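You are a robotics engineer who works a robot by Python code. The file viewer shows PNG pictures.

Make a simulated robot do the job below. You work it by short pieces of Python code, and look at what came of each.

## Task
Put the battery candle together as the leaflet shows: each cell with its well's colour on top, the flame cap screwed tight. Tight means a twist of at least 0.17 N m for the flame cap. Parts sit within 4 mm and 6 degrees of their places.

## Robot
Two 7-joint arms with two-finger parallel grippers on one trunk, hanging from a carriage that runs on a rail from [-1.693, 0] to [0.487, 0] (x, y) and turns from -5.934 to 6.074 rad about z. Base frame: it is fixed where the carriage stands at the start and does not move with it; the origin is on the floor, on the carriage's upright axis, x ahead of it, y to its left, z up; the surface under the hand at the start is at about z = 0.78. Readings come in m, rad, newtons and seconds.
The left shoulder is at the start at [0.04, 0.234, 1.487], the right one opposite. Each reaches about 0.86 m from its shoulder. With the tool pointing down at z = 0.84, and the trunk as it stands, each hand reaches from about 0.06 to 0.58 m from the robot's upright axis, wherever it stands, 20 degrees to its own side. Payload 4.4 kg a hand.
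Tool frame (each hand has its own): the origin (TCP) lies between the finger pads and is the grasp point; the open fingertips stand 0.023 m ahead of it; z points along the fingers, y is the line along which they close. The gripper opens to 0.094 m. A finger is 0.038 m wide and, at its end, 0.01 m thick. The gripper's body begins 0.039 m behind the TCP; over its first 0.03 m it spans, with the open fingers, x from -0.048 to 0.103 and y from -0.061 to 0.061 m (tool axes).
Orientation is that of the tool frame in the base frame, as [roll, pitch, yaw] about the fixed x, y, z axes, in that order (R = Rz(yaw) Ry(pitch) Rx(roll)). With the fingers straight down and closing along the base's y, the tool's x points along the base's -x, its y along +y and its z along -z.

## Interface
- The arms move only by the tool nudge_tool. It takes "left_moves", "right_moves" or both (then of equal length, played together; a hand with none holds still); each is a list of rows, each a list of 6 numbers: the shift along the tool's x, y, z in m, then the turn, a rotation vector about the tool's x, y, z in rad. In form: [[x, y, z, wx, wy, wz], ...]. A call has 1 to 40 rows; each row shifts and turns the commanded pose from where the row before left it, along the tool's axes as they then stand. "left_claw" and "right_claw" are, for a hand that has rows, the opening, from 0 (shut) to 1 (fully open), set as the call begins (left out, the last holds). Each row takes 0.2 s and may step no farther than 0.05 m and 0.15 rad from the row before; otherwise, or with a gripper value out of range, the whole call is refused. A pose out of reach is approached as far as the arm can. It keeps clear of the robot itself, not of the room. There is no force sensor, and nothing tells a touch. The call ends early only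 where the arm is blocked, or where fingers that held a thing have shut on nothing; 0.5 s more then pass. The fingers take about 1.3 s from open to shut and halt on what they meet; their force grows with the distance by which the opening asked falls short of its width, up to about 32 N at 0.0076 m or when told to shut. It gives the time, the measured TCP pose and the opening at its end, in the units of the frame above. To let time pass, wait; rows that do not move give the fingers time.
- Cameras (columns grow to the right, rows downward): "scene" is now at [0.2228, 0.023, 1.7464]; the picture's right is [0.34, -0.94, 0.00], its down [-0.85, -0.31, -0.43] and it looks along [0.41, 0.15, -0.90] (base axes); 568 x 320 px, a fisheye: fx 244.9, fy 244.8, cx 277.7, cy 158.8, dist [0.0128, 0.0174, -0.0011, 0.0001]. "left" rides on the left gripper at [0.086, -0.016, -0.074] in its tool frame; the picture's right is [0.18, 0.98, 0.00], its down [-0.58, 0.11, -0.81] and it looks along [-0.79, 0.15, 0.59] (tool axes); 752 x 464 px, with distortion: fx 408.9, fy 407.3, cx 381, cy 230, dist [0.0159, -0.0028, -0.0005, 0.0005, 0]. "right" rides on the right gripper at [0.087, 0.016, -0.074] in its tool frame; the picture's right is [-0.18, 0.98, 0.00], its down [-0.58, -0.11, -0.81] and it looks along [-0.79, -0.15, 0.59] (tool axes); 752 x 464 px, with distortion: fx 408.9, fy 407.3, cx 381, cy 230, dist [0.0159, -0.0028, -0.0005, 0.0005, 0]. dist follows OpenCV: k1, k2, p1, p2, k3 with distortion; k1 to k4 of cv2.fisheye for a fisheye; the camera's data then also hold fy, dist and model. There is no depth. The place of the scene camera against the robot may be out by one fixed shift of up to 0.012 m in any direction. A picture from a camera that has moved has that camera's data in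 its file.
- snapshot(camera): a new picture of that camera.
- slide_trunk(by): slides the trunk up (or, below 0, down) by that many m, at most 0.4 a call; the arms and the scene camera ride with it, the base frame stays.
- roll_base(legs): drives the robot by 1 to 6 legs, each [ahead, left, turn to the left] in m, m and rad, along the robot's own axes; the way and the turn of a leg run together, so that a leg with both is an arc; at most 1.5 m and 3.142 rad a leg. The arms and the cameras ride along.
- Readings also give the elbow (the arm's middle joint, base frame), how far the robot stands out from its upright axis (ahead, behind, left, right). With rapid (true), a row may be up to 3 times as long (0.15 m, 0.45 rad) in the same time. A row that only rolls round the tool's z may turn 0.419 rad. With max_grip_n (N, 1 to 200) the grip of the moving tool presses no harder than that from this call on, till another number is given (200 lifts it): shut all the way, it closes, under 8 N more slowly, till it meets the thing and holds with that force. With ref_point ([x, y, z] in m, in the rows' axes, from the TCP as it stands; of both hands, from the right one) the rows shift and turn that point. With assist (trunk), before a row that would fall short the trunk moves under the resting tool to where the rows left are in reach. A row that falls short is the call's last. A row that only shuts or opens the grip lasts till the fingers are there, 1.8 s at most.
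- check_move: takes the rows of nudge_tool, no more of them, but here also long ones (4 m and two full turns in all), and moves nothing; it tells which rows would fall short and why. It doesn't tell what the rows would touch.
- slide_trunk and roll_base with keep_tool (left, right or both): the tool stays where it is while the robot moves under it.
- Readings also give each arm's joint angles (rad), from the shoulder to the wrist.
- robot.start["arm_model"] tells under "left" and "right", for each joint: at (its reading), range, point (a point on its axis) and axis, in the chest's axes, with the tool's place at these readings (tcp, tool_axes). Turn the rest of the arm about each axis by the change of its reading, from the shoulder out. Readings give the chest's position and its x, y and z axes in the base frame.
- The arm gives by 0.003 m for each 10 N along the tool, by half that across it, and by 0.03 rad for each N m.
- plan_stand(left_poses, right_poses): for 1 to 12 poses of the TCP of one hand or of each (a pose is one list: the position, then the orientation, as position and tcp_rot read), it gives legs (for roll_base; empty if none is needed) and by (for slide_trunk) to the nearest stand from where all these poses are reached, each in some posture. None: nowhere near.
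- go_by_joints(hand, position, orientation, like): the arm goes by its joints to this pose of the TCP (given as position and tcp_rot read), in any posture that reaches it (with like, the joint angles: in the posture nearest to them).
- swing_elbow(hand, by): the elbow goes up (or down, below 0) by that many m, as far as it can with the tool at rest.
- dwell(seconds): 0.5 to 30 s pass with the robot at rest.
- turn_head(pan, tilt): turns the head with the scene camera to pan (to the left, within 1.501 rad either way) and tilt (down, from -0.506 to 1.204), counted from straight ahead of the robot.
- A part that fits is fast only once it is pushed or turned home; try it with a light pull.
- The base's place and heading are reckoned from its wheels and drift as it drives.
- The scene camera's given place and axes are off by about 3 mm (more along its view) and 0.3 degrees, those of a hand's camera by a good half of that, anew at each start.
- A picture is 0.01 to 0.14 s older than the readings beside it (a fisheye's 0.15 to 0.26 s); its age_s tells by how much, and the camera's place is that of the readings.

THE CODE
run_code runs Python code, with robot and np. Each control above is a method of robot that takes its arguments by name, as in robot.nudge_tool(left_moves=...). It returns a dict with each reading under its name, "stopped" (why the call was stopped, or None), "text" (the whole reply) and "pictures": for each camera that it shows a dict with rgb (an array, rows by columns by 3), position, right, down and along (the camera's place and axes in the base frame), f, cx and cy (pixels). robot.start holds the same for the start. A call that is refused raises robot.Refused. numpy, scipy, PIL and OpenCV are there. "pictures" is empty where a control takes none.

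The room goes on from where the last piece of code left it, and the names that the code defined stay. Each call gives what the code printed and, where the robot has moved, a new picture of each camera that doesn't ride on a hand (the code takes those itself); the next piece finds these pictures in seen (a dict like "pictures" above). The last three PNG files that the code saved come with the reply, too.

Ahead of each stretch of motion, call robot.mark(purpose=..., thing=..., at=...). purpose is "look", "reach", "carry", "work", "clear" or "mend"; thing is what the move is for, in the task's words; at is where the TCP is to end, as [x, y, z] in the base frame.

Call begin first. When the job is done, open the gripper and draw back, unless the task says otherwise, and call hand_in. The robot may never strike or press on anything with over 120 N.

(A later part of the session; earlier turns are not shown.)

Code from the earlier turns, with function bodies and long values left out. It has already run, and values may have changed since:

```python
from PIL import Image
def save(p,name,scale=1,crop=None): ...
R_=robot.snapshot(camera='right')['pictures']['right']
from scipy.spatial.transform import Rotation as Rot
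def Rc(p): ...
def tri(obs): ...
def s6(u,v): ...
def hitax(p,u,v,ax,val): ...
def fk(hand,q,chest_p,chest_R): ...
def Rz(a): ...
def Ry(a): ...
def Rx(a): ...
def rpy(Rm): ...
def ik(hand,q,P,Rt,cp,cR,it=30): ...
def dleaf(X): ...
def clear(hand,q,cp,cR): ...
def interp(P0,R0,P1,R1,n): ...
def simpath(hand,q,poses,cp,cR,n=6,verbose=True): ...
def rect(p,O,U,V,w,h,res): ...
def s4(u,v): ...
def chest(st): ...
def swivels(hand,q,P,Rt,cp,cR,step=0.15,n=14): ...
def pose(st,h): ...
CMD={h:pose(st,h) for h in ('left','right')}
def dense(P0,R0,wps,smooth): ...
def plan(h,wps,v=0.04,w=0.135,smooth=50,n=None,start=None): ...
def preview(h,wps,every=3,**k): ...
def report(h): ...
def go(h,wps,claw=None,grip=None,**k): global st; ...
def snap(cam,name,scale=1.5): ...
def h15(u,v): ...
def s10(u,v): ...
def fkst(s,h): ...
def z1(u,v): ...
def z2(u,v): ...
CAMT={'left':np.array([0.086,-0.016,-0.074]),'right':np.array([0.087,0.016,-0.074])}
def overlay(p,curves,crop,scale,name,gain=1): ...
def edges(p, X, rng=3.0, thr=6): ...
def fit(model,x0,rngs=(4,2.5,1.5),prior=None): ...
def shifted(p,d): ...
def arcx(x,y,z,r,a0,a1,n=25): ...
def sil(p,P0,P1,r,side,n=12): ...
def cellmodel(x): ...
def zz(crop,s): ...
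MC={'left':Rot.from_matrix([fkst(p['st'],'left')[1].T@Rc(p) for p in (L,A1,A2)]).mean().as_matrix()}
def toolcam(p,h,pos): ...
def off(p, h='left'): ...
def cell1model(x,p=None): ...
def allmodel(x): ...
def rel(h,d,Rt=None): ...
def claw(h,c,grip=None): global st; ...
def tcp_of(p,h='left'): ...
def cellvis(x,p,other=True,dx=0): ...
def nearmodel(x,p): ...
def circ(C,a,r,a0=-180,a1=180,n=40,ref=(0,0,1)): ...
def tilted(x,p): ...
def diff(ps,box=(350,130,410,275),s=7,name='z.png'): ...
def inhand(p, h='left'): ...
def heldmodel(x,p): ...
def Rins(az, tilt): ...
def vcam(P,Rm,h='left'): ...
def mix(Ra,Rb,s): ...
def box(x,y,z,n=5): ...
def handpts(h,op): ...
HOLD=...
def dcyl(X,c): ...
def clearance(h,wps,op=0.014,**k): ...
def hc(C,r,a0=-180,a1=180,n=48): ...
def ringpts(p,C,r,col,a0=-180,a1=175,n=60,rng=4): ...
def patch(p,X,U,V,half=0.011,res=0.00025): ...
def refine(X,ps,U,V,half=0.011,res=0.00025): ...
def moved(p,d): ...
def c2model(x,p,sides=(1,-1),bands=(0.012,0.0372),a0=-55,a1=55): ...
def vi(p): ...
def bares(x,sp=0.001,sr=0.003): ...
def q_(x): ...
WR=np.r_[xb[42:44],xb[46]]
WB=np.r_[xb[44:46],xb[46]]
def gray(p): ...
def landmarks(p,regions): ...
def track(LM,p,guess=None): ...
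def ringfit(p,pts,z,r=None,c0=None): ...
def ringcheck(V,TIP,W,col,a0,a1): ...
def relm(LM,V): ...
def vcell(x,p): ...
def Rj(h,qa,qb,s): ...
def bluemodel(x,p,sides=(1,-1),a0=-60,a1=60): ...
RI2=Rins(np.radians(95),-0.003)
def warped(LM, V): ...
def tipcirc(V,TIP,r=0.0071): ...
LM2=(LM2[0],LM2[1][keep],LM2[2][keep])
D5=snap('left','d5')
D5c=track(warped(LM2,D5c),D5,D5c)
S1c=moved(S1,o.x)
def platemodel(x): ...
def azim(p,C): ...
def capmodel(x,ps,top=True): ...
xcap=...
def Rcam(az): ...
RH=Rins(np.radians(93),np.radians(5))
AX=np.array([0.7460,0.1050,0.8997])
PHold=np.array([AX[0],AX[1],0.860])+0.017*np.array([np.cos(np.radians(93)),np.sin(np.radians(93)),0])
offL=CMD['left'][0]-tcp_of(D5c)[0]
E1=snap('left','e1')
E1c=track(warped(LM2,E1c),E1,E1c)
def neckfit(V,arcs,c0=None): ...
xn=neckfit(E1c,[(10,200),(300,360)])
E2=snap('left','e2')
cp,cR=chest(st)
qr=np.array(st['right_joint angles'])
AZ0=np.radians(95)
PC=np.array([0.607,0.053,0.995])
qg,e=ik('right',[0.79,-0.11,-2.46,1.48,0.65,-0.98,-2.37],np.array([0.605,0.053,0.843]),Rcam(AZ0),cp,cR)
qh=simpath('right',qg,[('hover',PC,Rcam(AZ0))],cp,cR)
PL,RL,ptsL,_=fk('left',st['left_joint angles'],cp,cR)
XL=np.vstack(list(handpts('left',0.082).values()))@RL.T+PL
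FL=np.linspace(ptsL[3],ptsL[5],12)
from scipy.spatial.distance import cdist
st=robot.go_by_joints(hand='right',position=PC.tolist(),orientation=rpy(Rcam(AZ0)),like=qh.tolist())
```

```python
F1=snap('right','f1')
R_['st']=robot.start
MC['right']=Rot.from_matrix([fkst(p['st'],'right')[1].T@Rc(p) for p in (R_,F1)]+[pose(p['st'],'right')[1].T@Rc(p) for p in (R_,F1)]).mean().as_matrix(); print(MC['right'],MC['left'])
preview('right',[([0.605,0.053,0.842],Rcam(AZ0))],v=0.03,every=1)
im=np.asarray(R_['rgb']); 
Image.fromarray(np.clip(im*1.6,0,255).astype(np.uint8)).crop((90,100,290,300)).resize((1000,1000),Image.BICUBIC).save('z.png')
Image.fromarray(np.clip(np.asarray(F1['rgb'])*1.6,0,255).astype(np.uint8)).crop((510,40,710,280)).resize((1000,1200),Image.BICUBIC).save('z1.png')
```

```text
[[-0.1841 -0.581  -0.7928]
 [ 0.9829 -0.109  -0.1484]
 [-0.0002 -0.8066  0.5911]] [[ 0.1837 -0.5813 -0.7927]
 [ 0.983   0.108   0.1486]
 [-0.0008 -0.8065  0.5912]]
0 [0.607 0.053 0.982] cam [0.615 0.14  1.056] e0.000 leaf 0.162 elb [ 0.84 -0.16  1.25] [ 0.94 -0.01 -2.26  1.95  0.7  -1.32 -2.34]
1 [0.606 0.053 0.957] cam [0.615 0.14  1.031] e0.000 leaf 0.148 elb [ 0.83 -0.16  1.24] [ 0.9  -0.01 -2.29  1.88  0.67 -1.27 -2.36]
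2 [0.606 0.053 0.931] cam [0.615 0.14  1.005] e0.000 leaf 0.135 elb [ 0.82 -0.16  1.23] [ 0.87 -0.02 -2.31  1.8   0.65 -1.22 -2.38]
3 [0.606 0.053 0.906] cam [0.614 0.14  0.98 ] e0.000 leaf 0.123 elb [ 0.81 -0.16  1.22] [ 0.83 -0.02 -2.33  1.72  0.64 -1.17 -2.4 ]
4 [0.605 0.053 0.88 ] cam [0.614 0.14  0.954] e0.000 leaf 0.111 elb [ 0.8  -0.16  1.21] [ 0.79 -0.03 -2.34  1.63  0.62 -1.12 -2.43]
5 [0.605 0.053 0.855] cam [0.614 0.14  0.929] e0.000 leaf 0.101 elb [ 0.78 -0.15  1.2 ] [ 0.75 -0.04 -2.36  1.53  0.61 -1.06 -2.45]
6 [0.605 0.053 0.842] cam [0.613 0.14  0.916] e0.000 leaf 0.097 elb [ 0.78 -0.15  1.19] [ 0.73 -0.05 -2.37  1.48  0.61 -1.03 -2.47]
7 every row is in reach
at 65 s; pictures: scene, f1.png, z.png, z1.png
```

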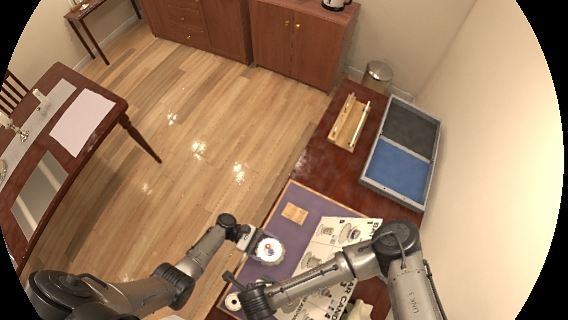

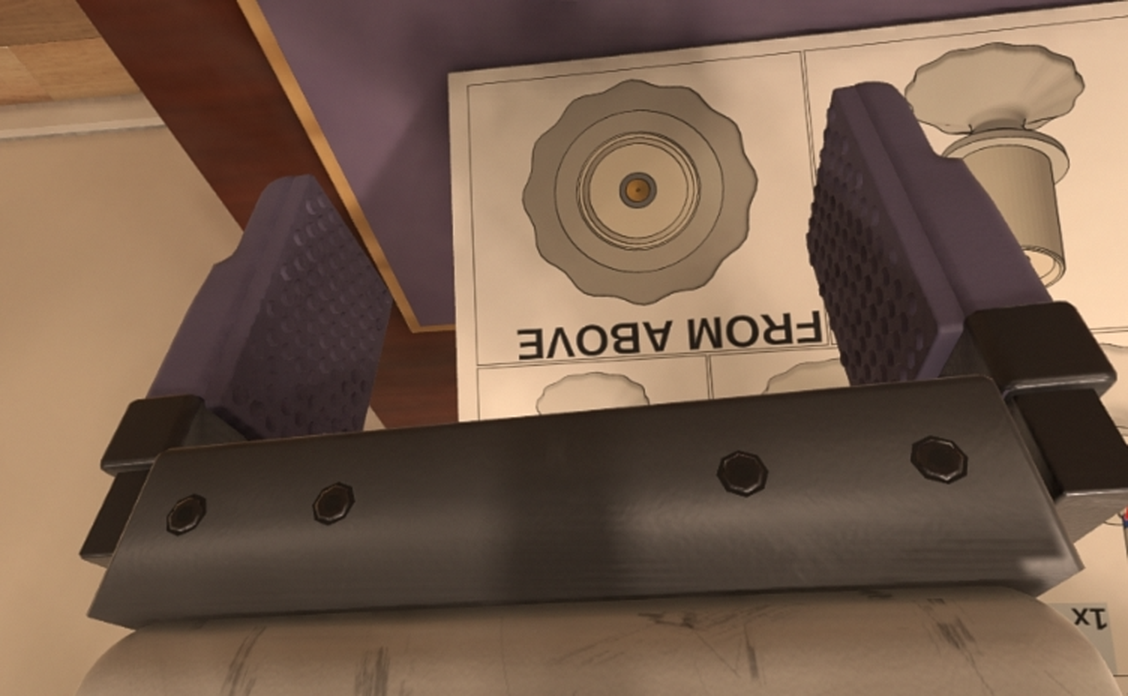

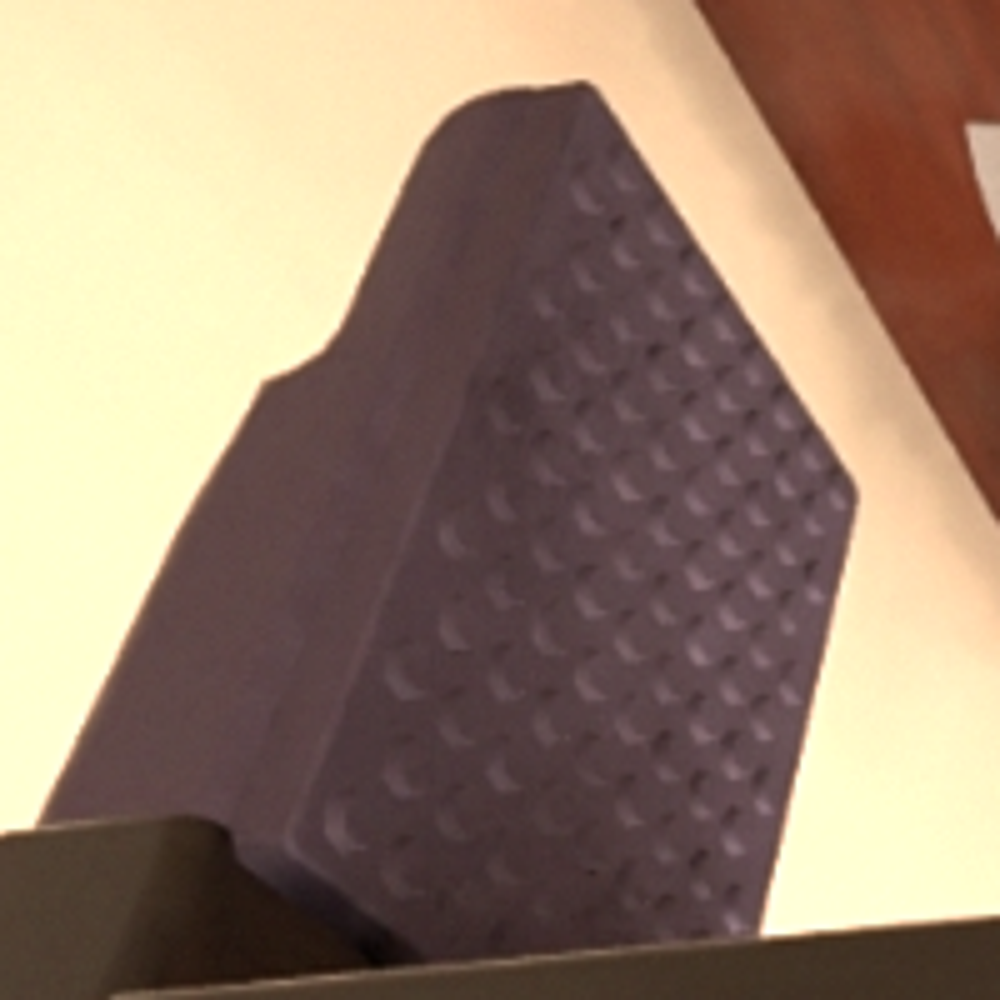

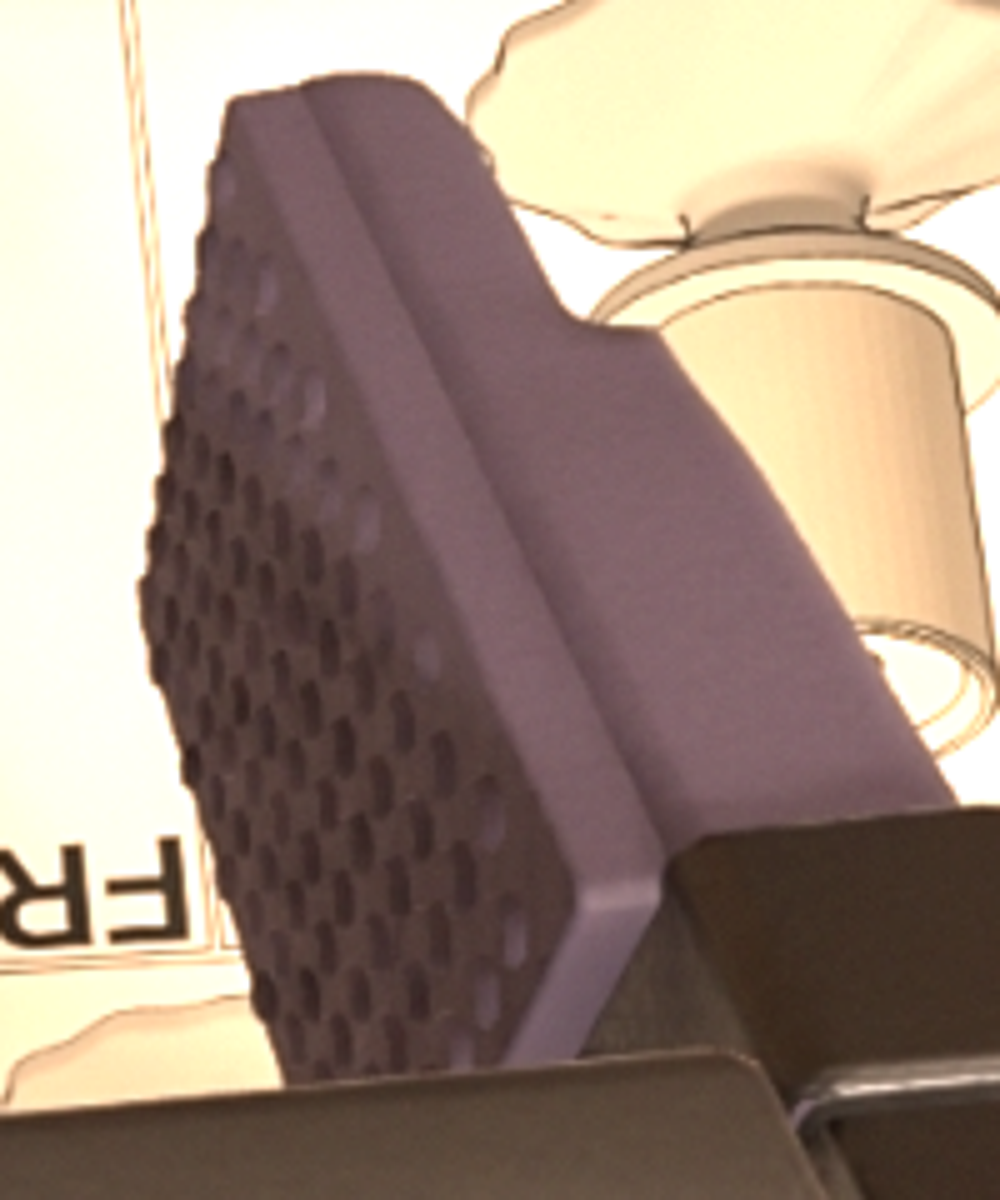

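```python
g1=zz((90,100),5); g2=zz((510,40),5); hw=0.04715*1.025; cs=[]
for n,a,b in [('tip+x',(588,78),(229,98)),('tip-x',(862,494),(137,612)),('base+x',(295,845),(579,905))]:
    X,e=tri([(toolcam(R_,'right',[0,hw,0]),*g1(*a)),(toolcam(R_,'right',[0,-hw,0]),*g2(*b))]); cs.append(X); print(n,X,e)
CAMT['right']=np.array([0,0,0.023])-(cs[0]+cs[1])/2; print(CAMT['right'])
go('right',[([0.605,0.053,0.868],Rcam(AZ0))],claw=0.72,v=0.03)
F2=snap('right','f2'); print(tcp_of(F2,'right')[0],fkst(st,'right')[0])
CS=xcap[3]-xcap[2]; CT=xcap[4]-xcap[2]
def cap2(x,p):
    cx,cy,z0=x[:3]; r=x[3] if len(x)>3 else 0.0255; a=azim(p,[cx,cy])
    return [(p,hc([cx,cy,z0+CS],r,a-110,a+110)),(p,hc([cx,cy,z0],r,a-60,a+60)),(p,hc([cx,cy,z0+CT],0.0209,a+130,a+230))]+[(p,sil(p,[cx,cy,z0+0.003],[cx,cy,z0+CS-0.002],r,s)) for s in (1,-1)]
xf=fit(lambda x:cap2(x,F2),xcap[:3],rngs=(8,4,2,1.5)); print(xf)
overlay(F2,[X for p,X in cap2(xf,F2)]+[[[*xf[:2],xf[2]+0.0855]]],(240,0,520,290),4,'z1.png',1.3)
```

```text
tip+x [-0.0659 -0.0154  0.0975] [array([0.1, 0.5]), array([-0. , -0.6])]
tip-x [-0.1038 -0.0154  0.098 ] [array([-0.1, -0.5]), array([0. , 0.6])]
base+x [-0.0665 -0.0155  0.0458] [array([0.1, 0.9]), array([-0.1, -1.1])]
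[ 0.0849  0.0154 -0.0747]
right t 66.5 stopped None pos [0.6057 0.0543 0.8686] err mm [0.7 1.3 0.6] rot err [ 0.0019  0.0018 -0.0011] open 0.0681 q [0.735, -0.005, -2.299, 1.578, 0.593, -1.115, -2.491] elbow [0.7838, -0.1685, 1.193]
[0.6057 0.0555 0.8681] [0.6057 0.0531 0.8676]
rms 0.541 n 103
[0.6052 0.0547 0.7931]
at 67 s; pictures: scene, f2.png, z1.png
```

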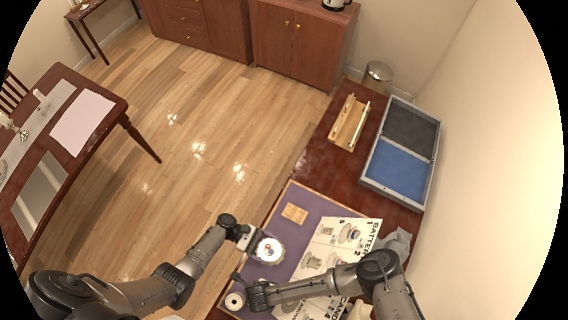

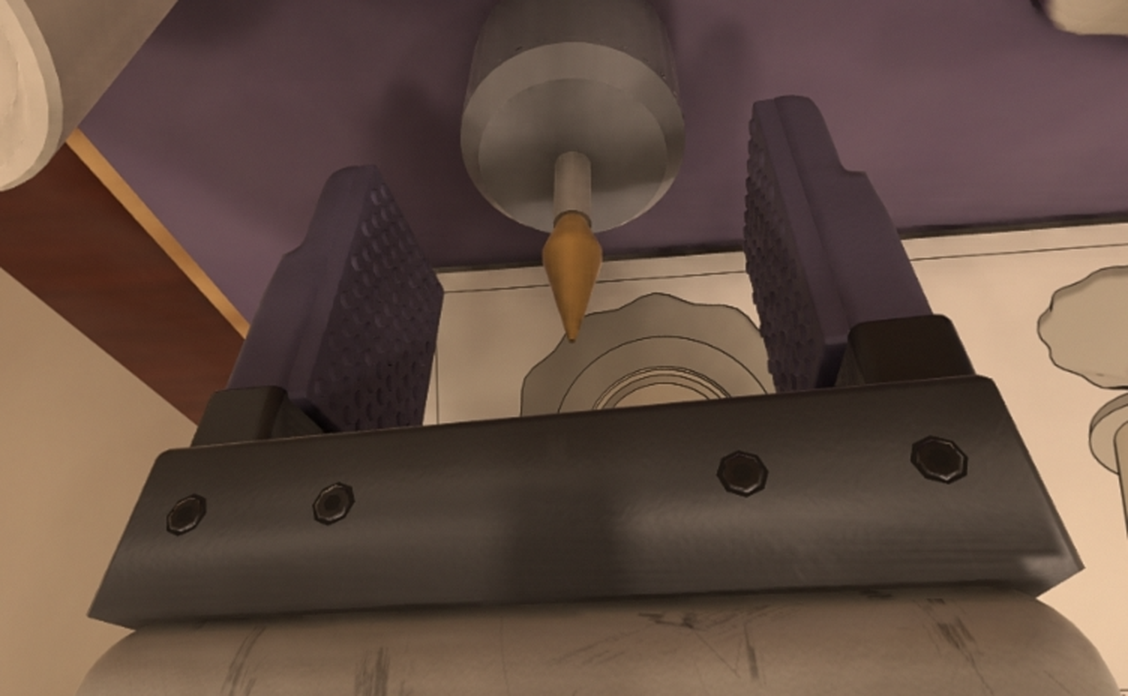

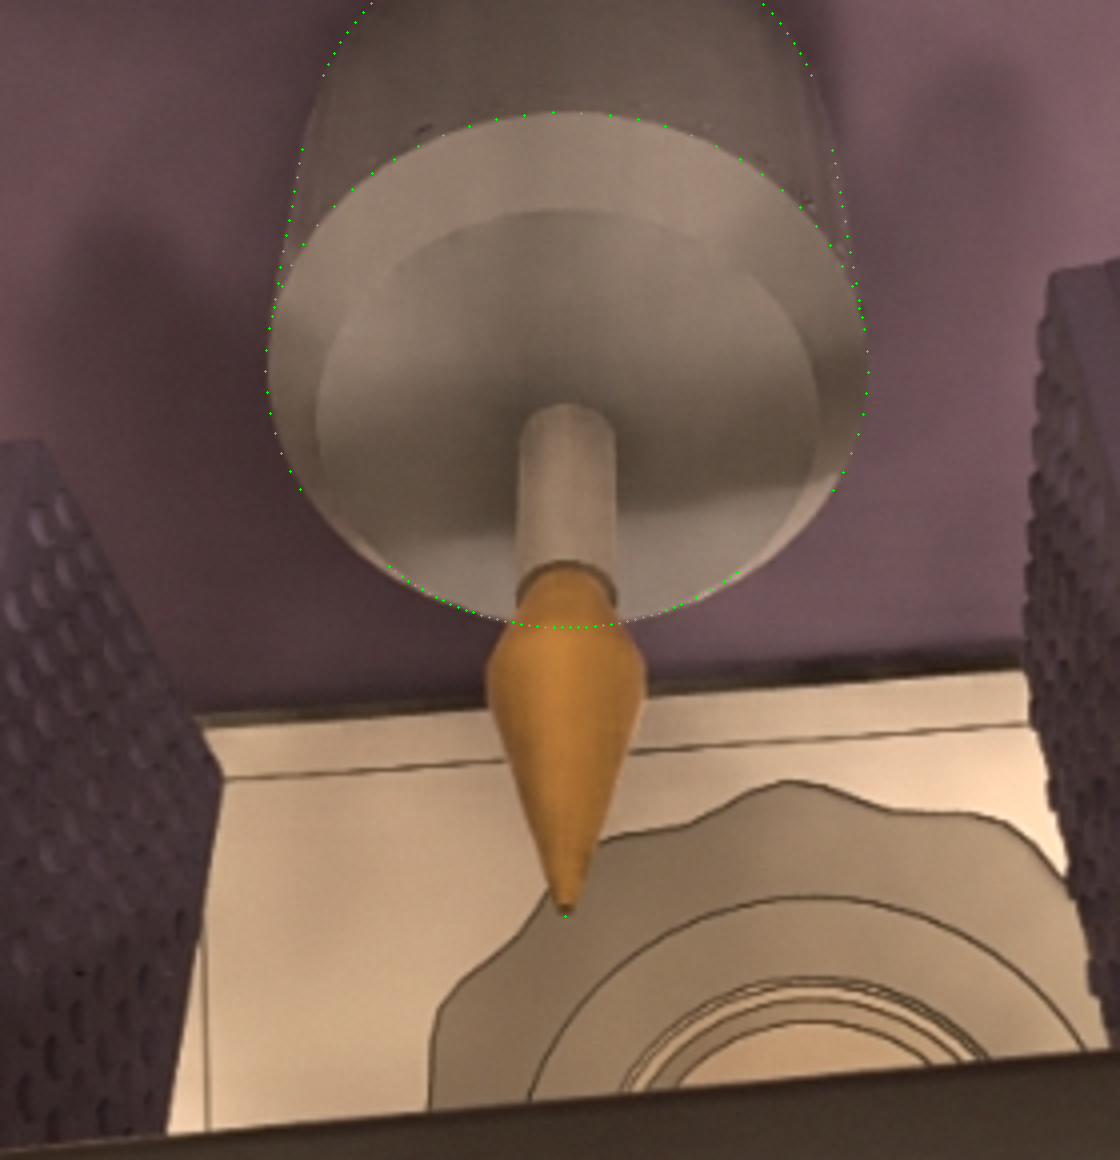

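```python
cp,cR=chest(st); print(clear('right',st['right_joint angles'],cp,cR))
preview('right',[rel('right',[-0.0005,-0.0008,-0.0272])],v=0.01,every=1)
S3=robot.snapshot(camera='scene')['pictures']['scene']; save(S3,'s.png',6,(230,200,440,320))
P,Rm,pts,_=fk('right',st['right_joint angles'],cp,cR); print(pts)
print('leaf top',hitax(S1c,*s4(729,477),0,0.9623))
E3=snap('left','e3')
```

```text
(np.float64(0.0956995309240344), np.float64(-0.22640442), array([ 0.7822, -0.1672,  1.1955]))
0 [0.605 0.053 0.863] cam [0.613 0.14  0.937] e0.000 leaf 0.094 elb [ 0.78 -0.17  1.19] [ 0.73 -0.01 -2.3   1.56  0.59 -1.11 -2.49]
1 [0.605 0.053 0.854] cam [0.613 0.14  0.928] e0.000 leaf 0.091 elb [ 0.78 -0.17  1.19] [ 0.71 -0.01 -2.31  1.53  0.59 -1.09 -2.5 ]
2 [0.605 0.052 0.845] cam [0.613 0.139 0.919] e0.000 leaf 0.088 elb [ 0.77 -0.16  1.19] [ 0.7  -0.02 -2.31  1.49  0.58 -1.07 -2.51]
3 [0.604 0.052 0.841] cam [0.613 0.139 0.915] e0.000 leaf 0.086 elb [ 0.77 -0.16  1.19] [ 0.69 -0.02 -2.31  1.47  0.58 -1.06 -2.52]
4 every row is in reach
[[ 0.5423 -0.1543  1.4873]
 [ 0.5529 -0.2264  1.4872]
 [ 0.6274 -0.215   1.4038]
 [ 0.7822 -0.1672  1.1955]
 [ 0.7399 -0.0945  1.1265]
 [ 0.6061  0.0528  1.0296]
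 [ 0.606   0.0529  0.9746]]
leaf top [ 0.9623 -0.1622  1.0621]
at 67 s; pictures: scene, s.png, e3.png
```

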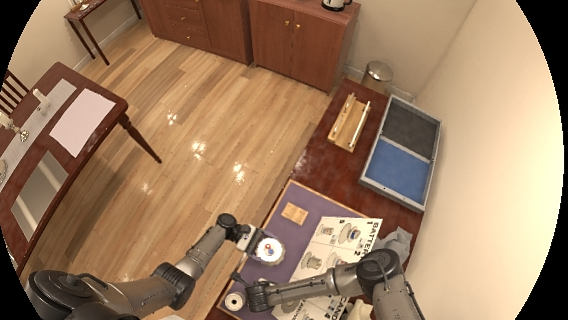

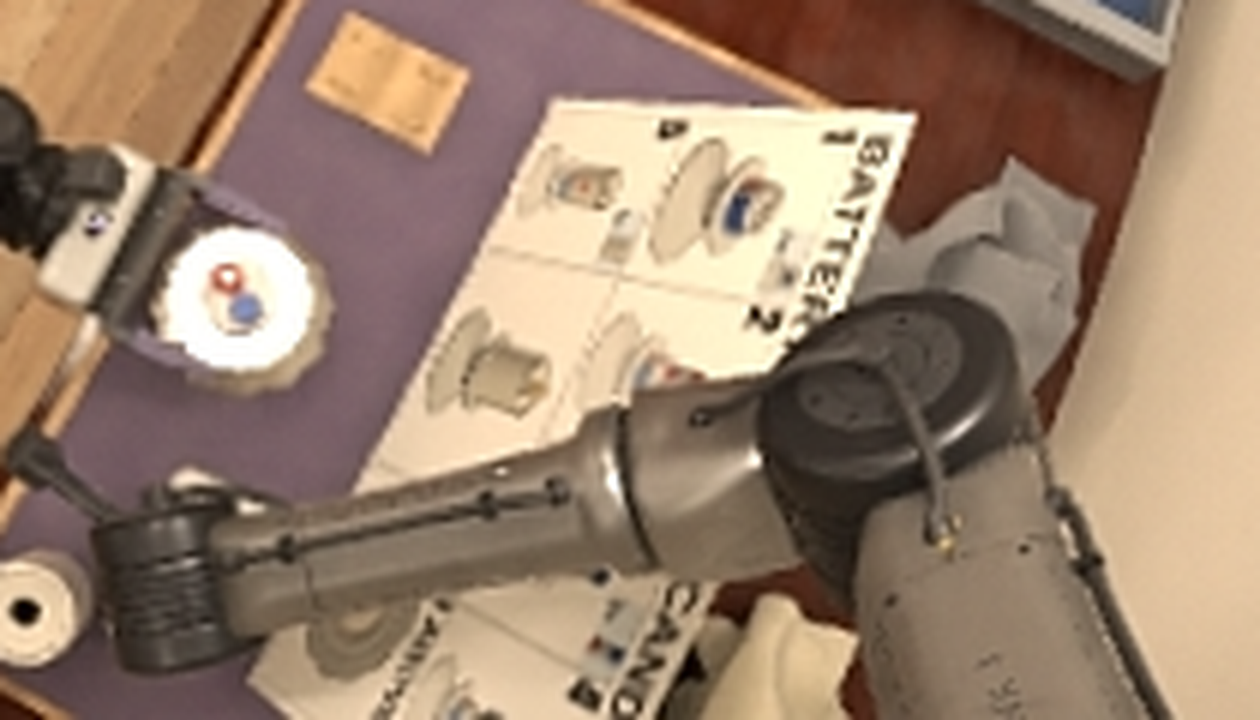

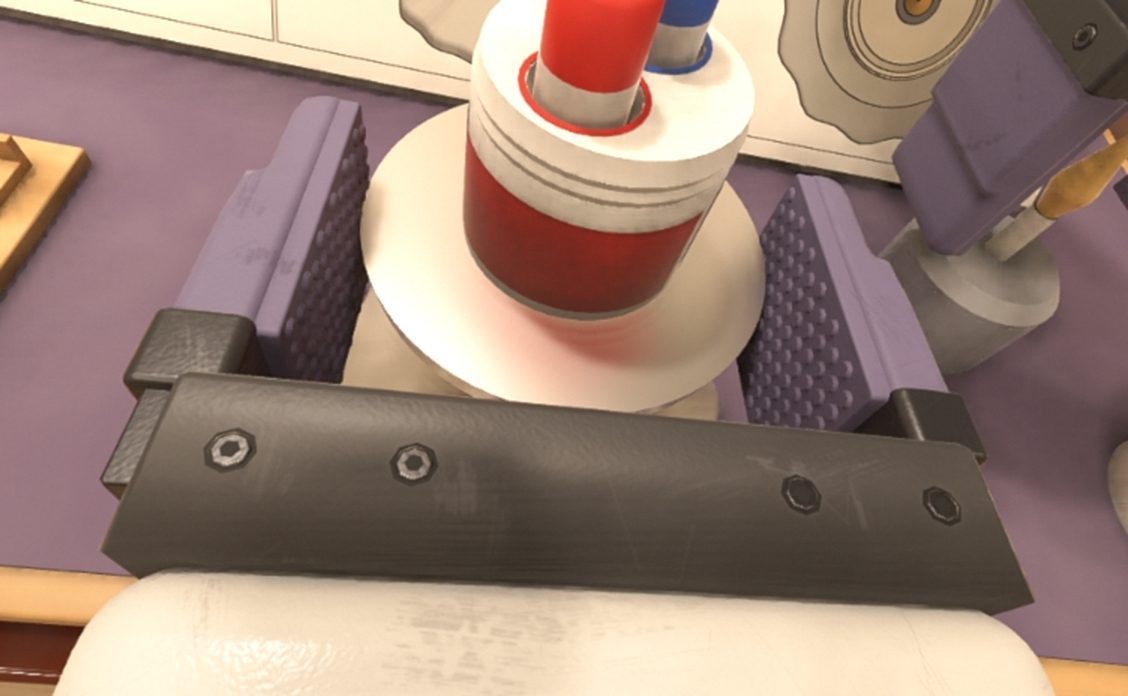

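```python
go('right',[rel('right',[-0.0005,-0.0008,-0.0268])],v=0.01,claw=0.64)
cp,cR=chest(st); print(clear('right',st['right_joint angles'],cp,cR))
F3=snap('right','f3'); P,Rm=tcp_of(F3,'right'); print(P,fkst(st,'right')[0])
xf=fit(lambda x:cap2(x,F3),xf,rngs=(8,4,2,1.5)); print(xf,'bottom in tool',Rm.T@(xf-P),'axis',Rm.T@[0,0,-1])
overlay(F3,[X for p,X in cap2(xf,F3)],(240,0,520,290),4,'z1.png',1.3)
```

```text
right t 67.8 stopped None pos [0.6049 0.0513 0.8417] err mm [ 0.4 -0.9  0.5] rot err [ 0.0038  0.0019 -0.0011] open 0.0601 q [0.695, -0.016, -2.314, 1.48, 0.583, -1.052, -2.517] elbow [0.7693, -0.164, 1.1852]
(np.float64(0.0856302815320474), np.float64(-0.22650441999999998), array([ 0.7695, -0.1653,  1.1863]))
[0.6046 0.0527 0.8416] [0.6052 0.0513 0.8414]
rms 0.474 n 117
[0.6044 0.0545 0.7929] bottom in tool [0.0017 0.0001 0.0487] axis [-0.0025  0.0018  1.    ]
at 68 s; pictures: scene, f3.png, z1.png
```

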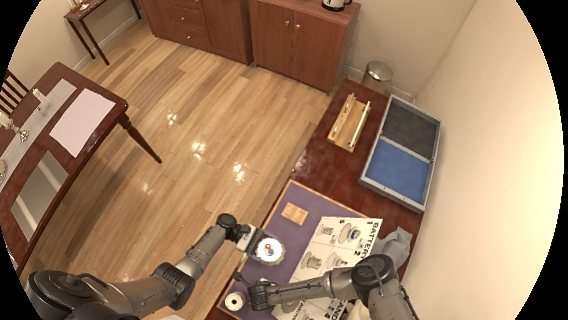

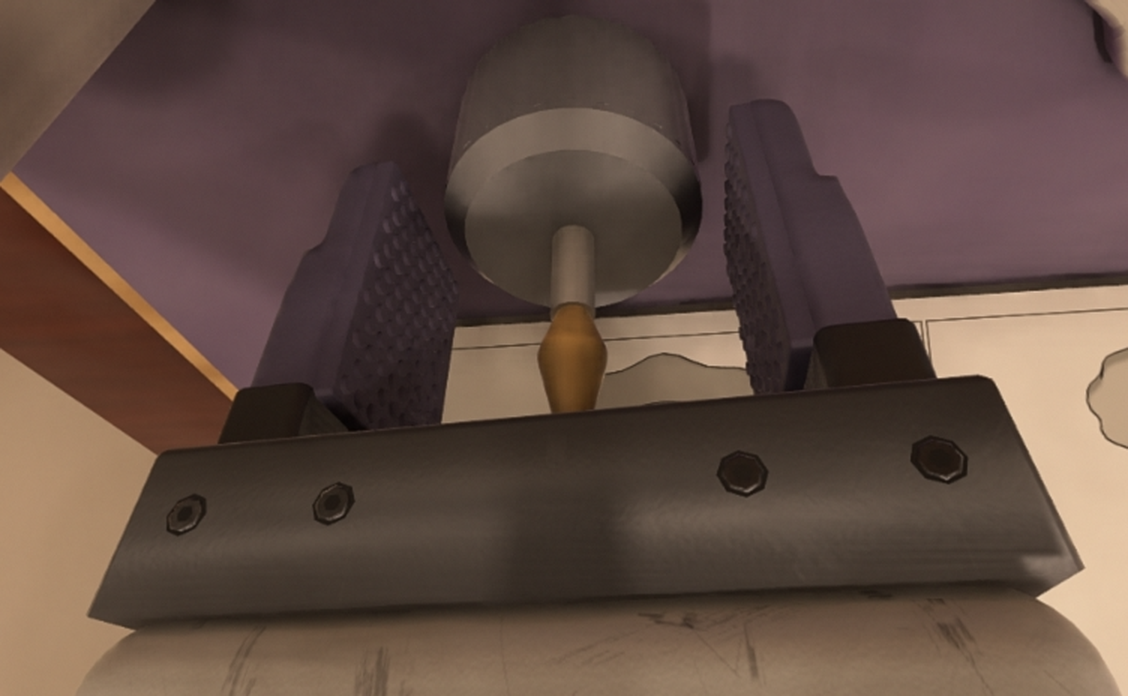

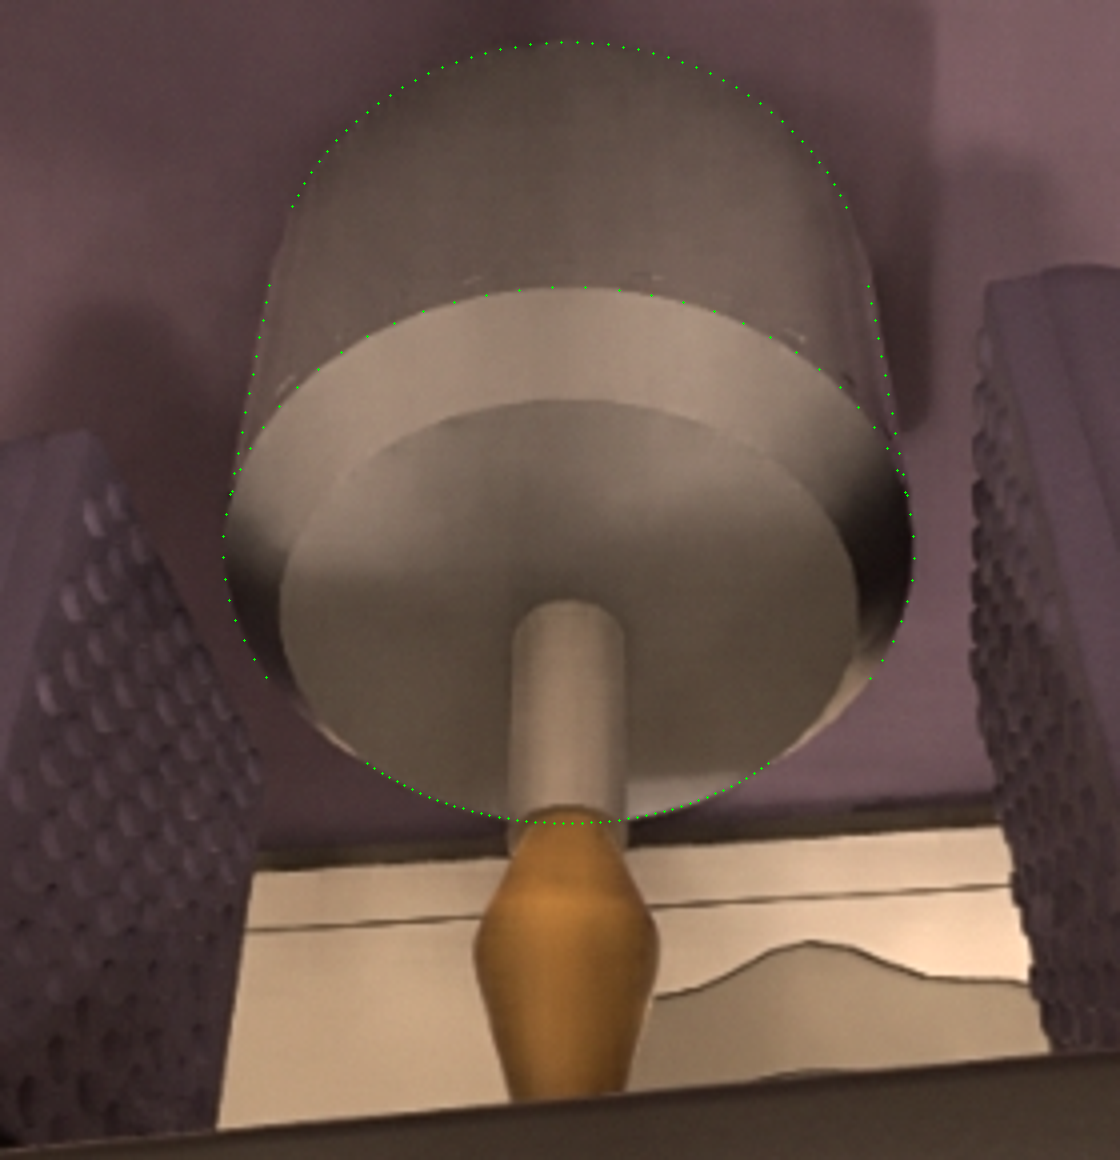

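```python
go('right',[rel('right',[0,0.0014,-0.0011])],v=0.01)
claw('right',0,grip=22)
F4=snap('right','f4')
robot.mark(purpose='carry',thing='flame cap',at=[0.746,0.105,0.943])
if 0.047<st['right_opening']<0.053:
    go('right',[rel('right',[0,0,0.01])],v=0.005)
F5=snap('right','f5'); P,Rm=tcp_of(F5,'right')
xf=fit(lambda x:cap2(x,F5),P+Rm@[0,0,0.0476],rngs=(6,4,2,1.5)); print(xf,'bottom in tool',Rm.T@(xf-P),'axis',Rm.T@[0,0,-1]); CAPT=Rm.T@(xf-P)
P,Rm=tcp_of(F4,'right'); print('axis at grip',Rm.T@[0,0,-1],fkst(F4['st'],'right')[1].T@[0,0,-1])
diff([F4,F5],box=(280,0,490,280),s=2)
```

```text
right t 68.3 stopped None pos [0.6042 0.0532 0.8405] err mm [-0.3 -0.4  0.4] rot err [ 0.0038  0.0019 -0.0011] open 0.0601 q [0.691, -0.019, -2.314, 1.471, 0.585, -1.049, -2.519] elbow [0.768, -0.1607, 1.1892]
right t 69.9 stopped None pos [0.604  0.0535 0.8404] err mm [-0.5 -0.1  0.3] rot err [ 0.0009  0.0007 -0.0001] open 0.0503 q [0.691, -0.023, -2.314, 1.47, 0.586, -1.052, -2.519] elbow [0.7657, -0.1623, 1.1863]
right t 71.0 stopped None pos [0.6042 0.0536 0.8486] err mm [-0.3  0.  -1.5] rot err [ 0.0009  0.0007 -0.0001] open 0.0503 q [0.705, -0.017, -2.311, 1.501, 0.59, -1.072, -2.51] elbow [0.771, -0.1648, 1.1878]
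rms 0.458 n 141
[0.6054 0.0554 0.7996] bottom in tool [-0.0001  0.0002  0.0471] axis [-0.0008  0.0026  1.    ]
axis at grip [-0.0025  0.0019  1.    ] [-0.0025  0.0016  1.    ]
at 71 s; pictures: scene, f4.png, f5.png, z.png
```

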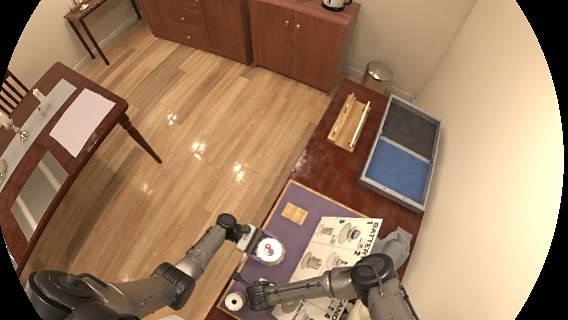

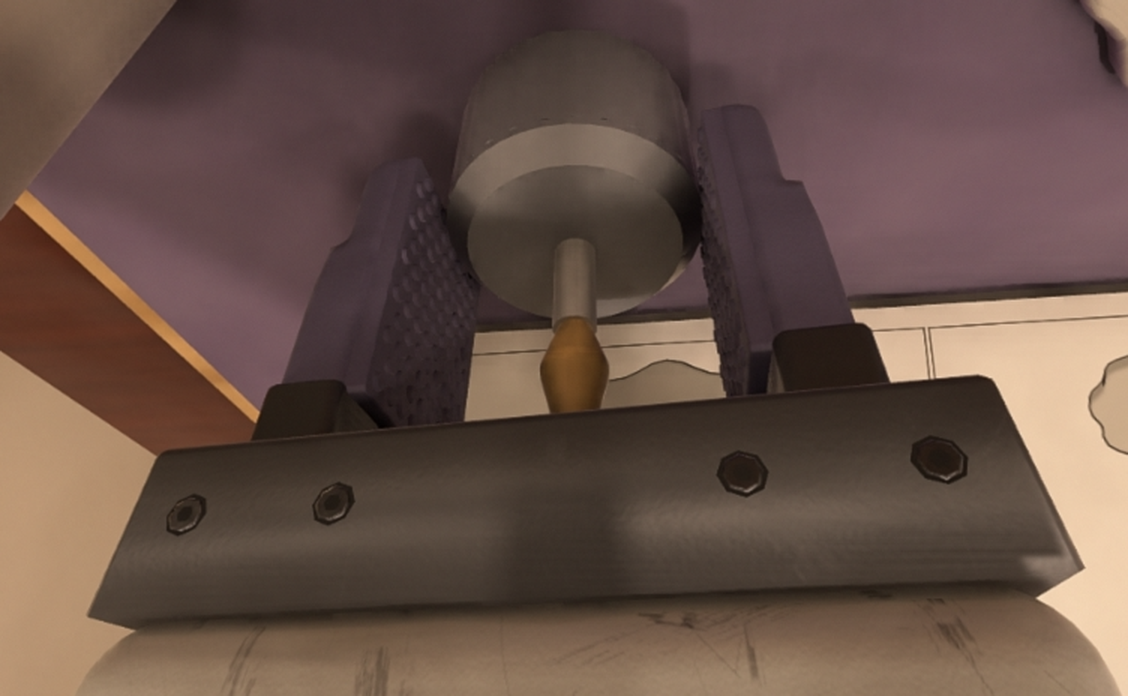

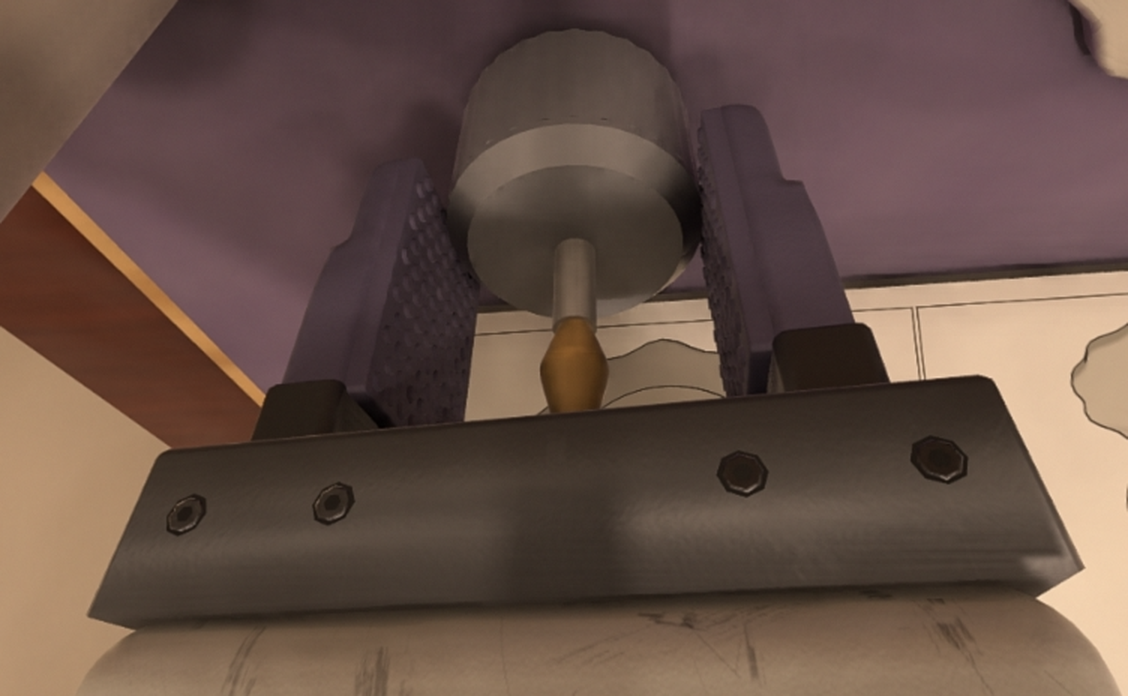

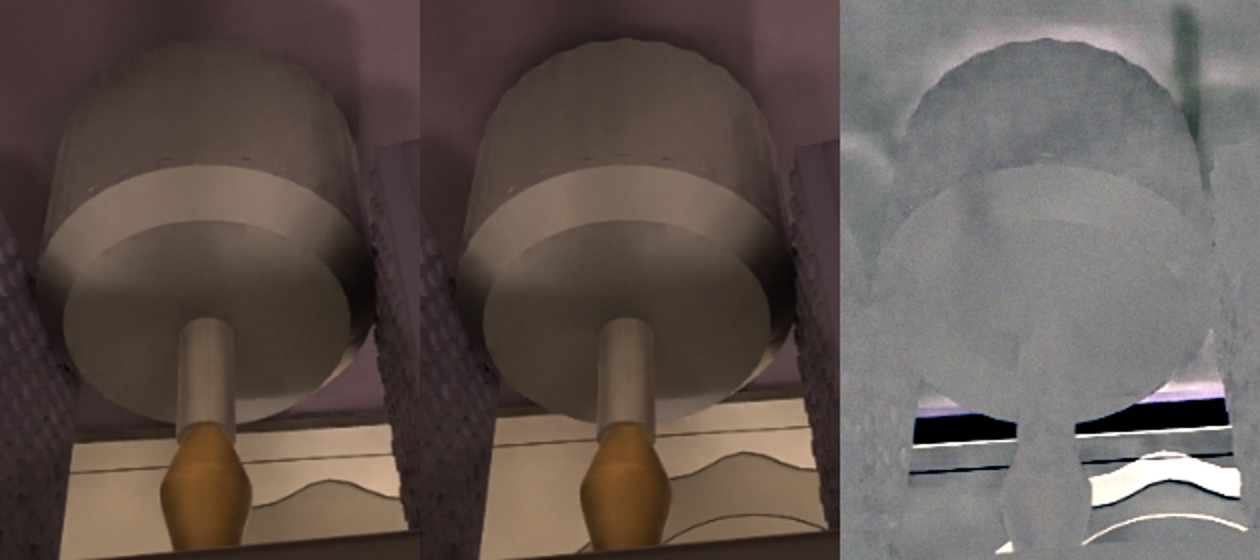

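```python
def holdermodel(x,V):
    c=np.array([x[0],x[1],x[2]]); d=(WR-WB)/2
    return [(V,hc(c,0.021,40,225)),(V,hc(c+[0,0,0.8613-0.8997],0.041,-45,60)),(V,hc(c+[0,0,0.8613-0.8997],0.041,125,225))]
def e2model(x):
    V=moved(E2,x[:6]); a=azim(V,xcap)
    return holdermodel([x[6],x[7],0.8997],V)+[(V,hc([*xcap[:2],xcap[3]],0.0255,a-100,a+100)),(V,hc([*xcap[:2],xcap[4]],0.0209,a-60,a+80)),(V,sil(V,[*xcap[:2],0.797],[*xcap[:2],0.82],0.0255,1))]
E2t=track(warped(LM2,E2),E2); d0=np.r_[E2t['position']-E2['position'],Rot.from_matrix(Rc(E2t)@Rc(E2).T).as_rotvec()]
xe=fit(e2model,np.r_[d0,0.7465,0.105],rngs=(8,5,3,1.5),prior=lambda x:(x[:6]-d0)/([0.0007]*3+[0.002]*3)); print(xe)
E2c=moved(E2,xe[:6]); AX2=np.r_[xe[6:8],0.8997]
overlay(E2c,[X for p,X in e2model(xe)],(220,0,752,290),2,'z1.png')
base=CMD['right'][0]-[0,0,0.01]; print('cmd at grip',base)
OFFR=base-xcap[:3]; print(OFFR)
PN=AX2+OFFR; print('cmd for the rim at the neck top',PN)
wps=[([0.61,0.055,0.94],Rcam(AZ0)),([0.66,0.073,0.988],Rcam(AZ0)),(PN+[-0.004,-0.0015,0.042],Rcam(AZ0)),(PN+[0,0,0.025],Rcam(AZ0))]
preview('right',wps,v=0.028,smooth=15,every=2)
rows,ps=plan('right',wps,v=0.028,smooth=15); print(np.round([dcyl(hc(p+r@CAPT,0.026),HOLD[0]) for p,r in ps],3))
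```

```text
track n 3 med 0.055545832946201364 d [-0.0731  2.0105  0.635   0.5371  1.4099 -0.9314]
rms 0.441 n 220
[-0.0015  0.0003  0.0006  0.0077  0.0011 -0.0009  0.7456  0.1047]
cmd at grip [0.6045 0.0536 0.8401]
[-0.0007  0.0009  0.0477]
cmd for the rim at the neck top [0.7449 0.1055 0.9474]
0 [0.605 0.054 0.863] cam [0.614 0.141 0.937] e0.000 leaf 0.095 elb [ 0.78 -0.17  1.19] [ 0.73 -0.01 -2.3   1.56  0.59 -1.11 -2.49]
2 [0.608 0.055 0.915] cam [0.617 0.142 0.989] e0.000 leaf 0.118 elb [ 0.8  -0.17  1.21] [ 0.81  0.01 -2.27  1.74  0.62 -1.22 -2.45]
4 [0.63  0.062 0.959] cam [0.638 0.149 1.033] e0.000 leaf 0.146 elb [ 0.83 -0.17  1.24] [ 0.9   0.02 -2.22  1.85  0.7  -1.28 -2.45]
6 [0.669 0.077 0.988] cam [0.678 0.164 1.062] e0.000 leaf 0.175 elb [ 0.85 -0.17  1.27] [ 0.99  0.03 -2.15  1.87  0.8  -1.28 -2.52]
8 [0.718 0.095 0.989] cam [0.726 0.182 1.063] e0.000 leaf 0.190 elb [ 0.86 -0.17  1.28] [ 1.04  0.03 -2.11  1.77  0.89 -1.21 -2.64]
10 [0.745 0.106 0.972] cam [0.753 0.193 1.046] e0.000 leaf 0.187 elb [ 0.86 -0.16  1.28] [ 1.04  0.02 -2.1   1.65  0.93 -1.16 -2.73]
11 every row is in reach
[0.102 0.1   0.098 0.094 0.076 0.057 0.041 0.025 0.024 0.02  0.008]
at 71 s; pictures: scene, z1.png
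```

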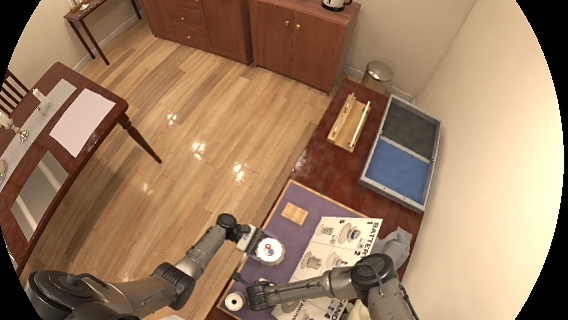

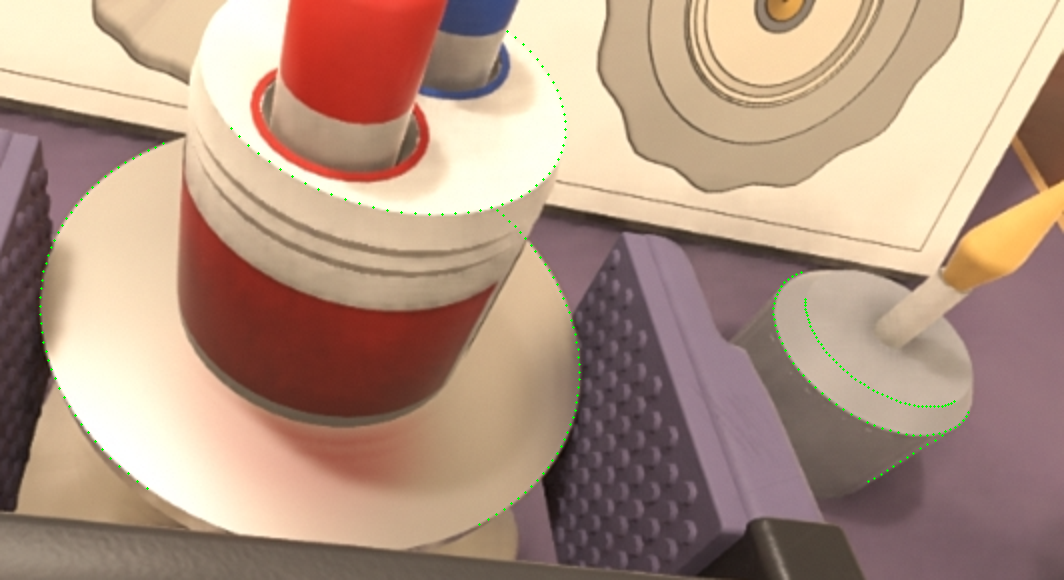

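```python
def gorows(h,segs,claw=None,grip=None):
    global st
    rows=[];cur=CMD[h]
    for wps,k in segs:
        r,ps=plan(h,wps,start=cur,**k); rows+=r; cur=ps[-1]
    a={h+'_moves':rows}
    if claw is not None: a[h+'_claw']=claw
    if grip is not None: a['max_grip_n']=grip
    st=robot.nudge_tool(**a); CMD[h]=cur; report(h)
    if st['stopped']: print(st['text'])
gorows('right',[(wps,dict(v=0.028,smooth=15)),([(PN+[0,0,0.005],Rcam(AZ0))],dict(v=0.007))])
F6=snap('right','f6'); E4=snap('left','e4')
def rimmodel(x,V,a0=35,a1=150): return [(V,hc(x[:3],0.0253,a0,a1,60))]
V=dict(E2c); V['rgb']=E4['rgb']; V.pop('g',None)
overlay(V,[hc(AX2+[0,0,0.005],0.0253),hc(AX2,0.021)],(260,0,580,230),4,'z1.png')
```

```text
right t 74.2 stopped None pos [0.7442 0.1052 0.9516] err mm [-0.7 -0.3 -0.8] rot err [ 0.0009  0.0007 -0.0001] open 0.0503 q [1.004, 0.014, -2.115, 1.599, 0.92, -1.126, -2.756] elbow [0.8546, -0.1563, 1.2728]
at 74 s; pictures: scene, f6.png, e4.png, z1.png
```

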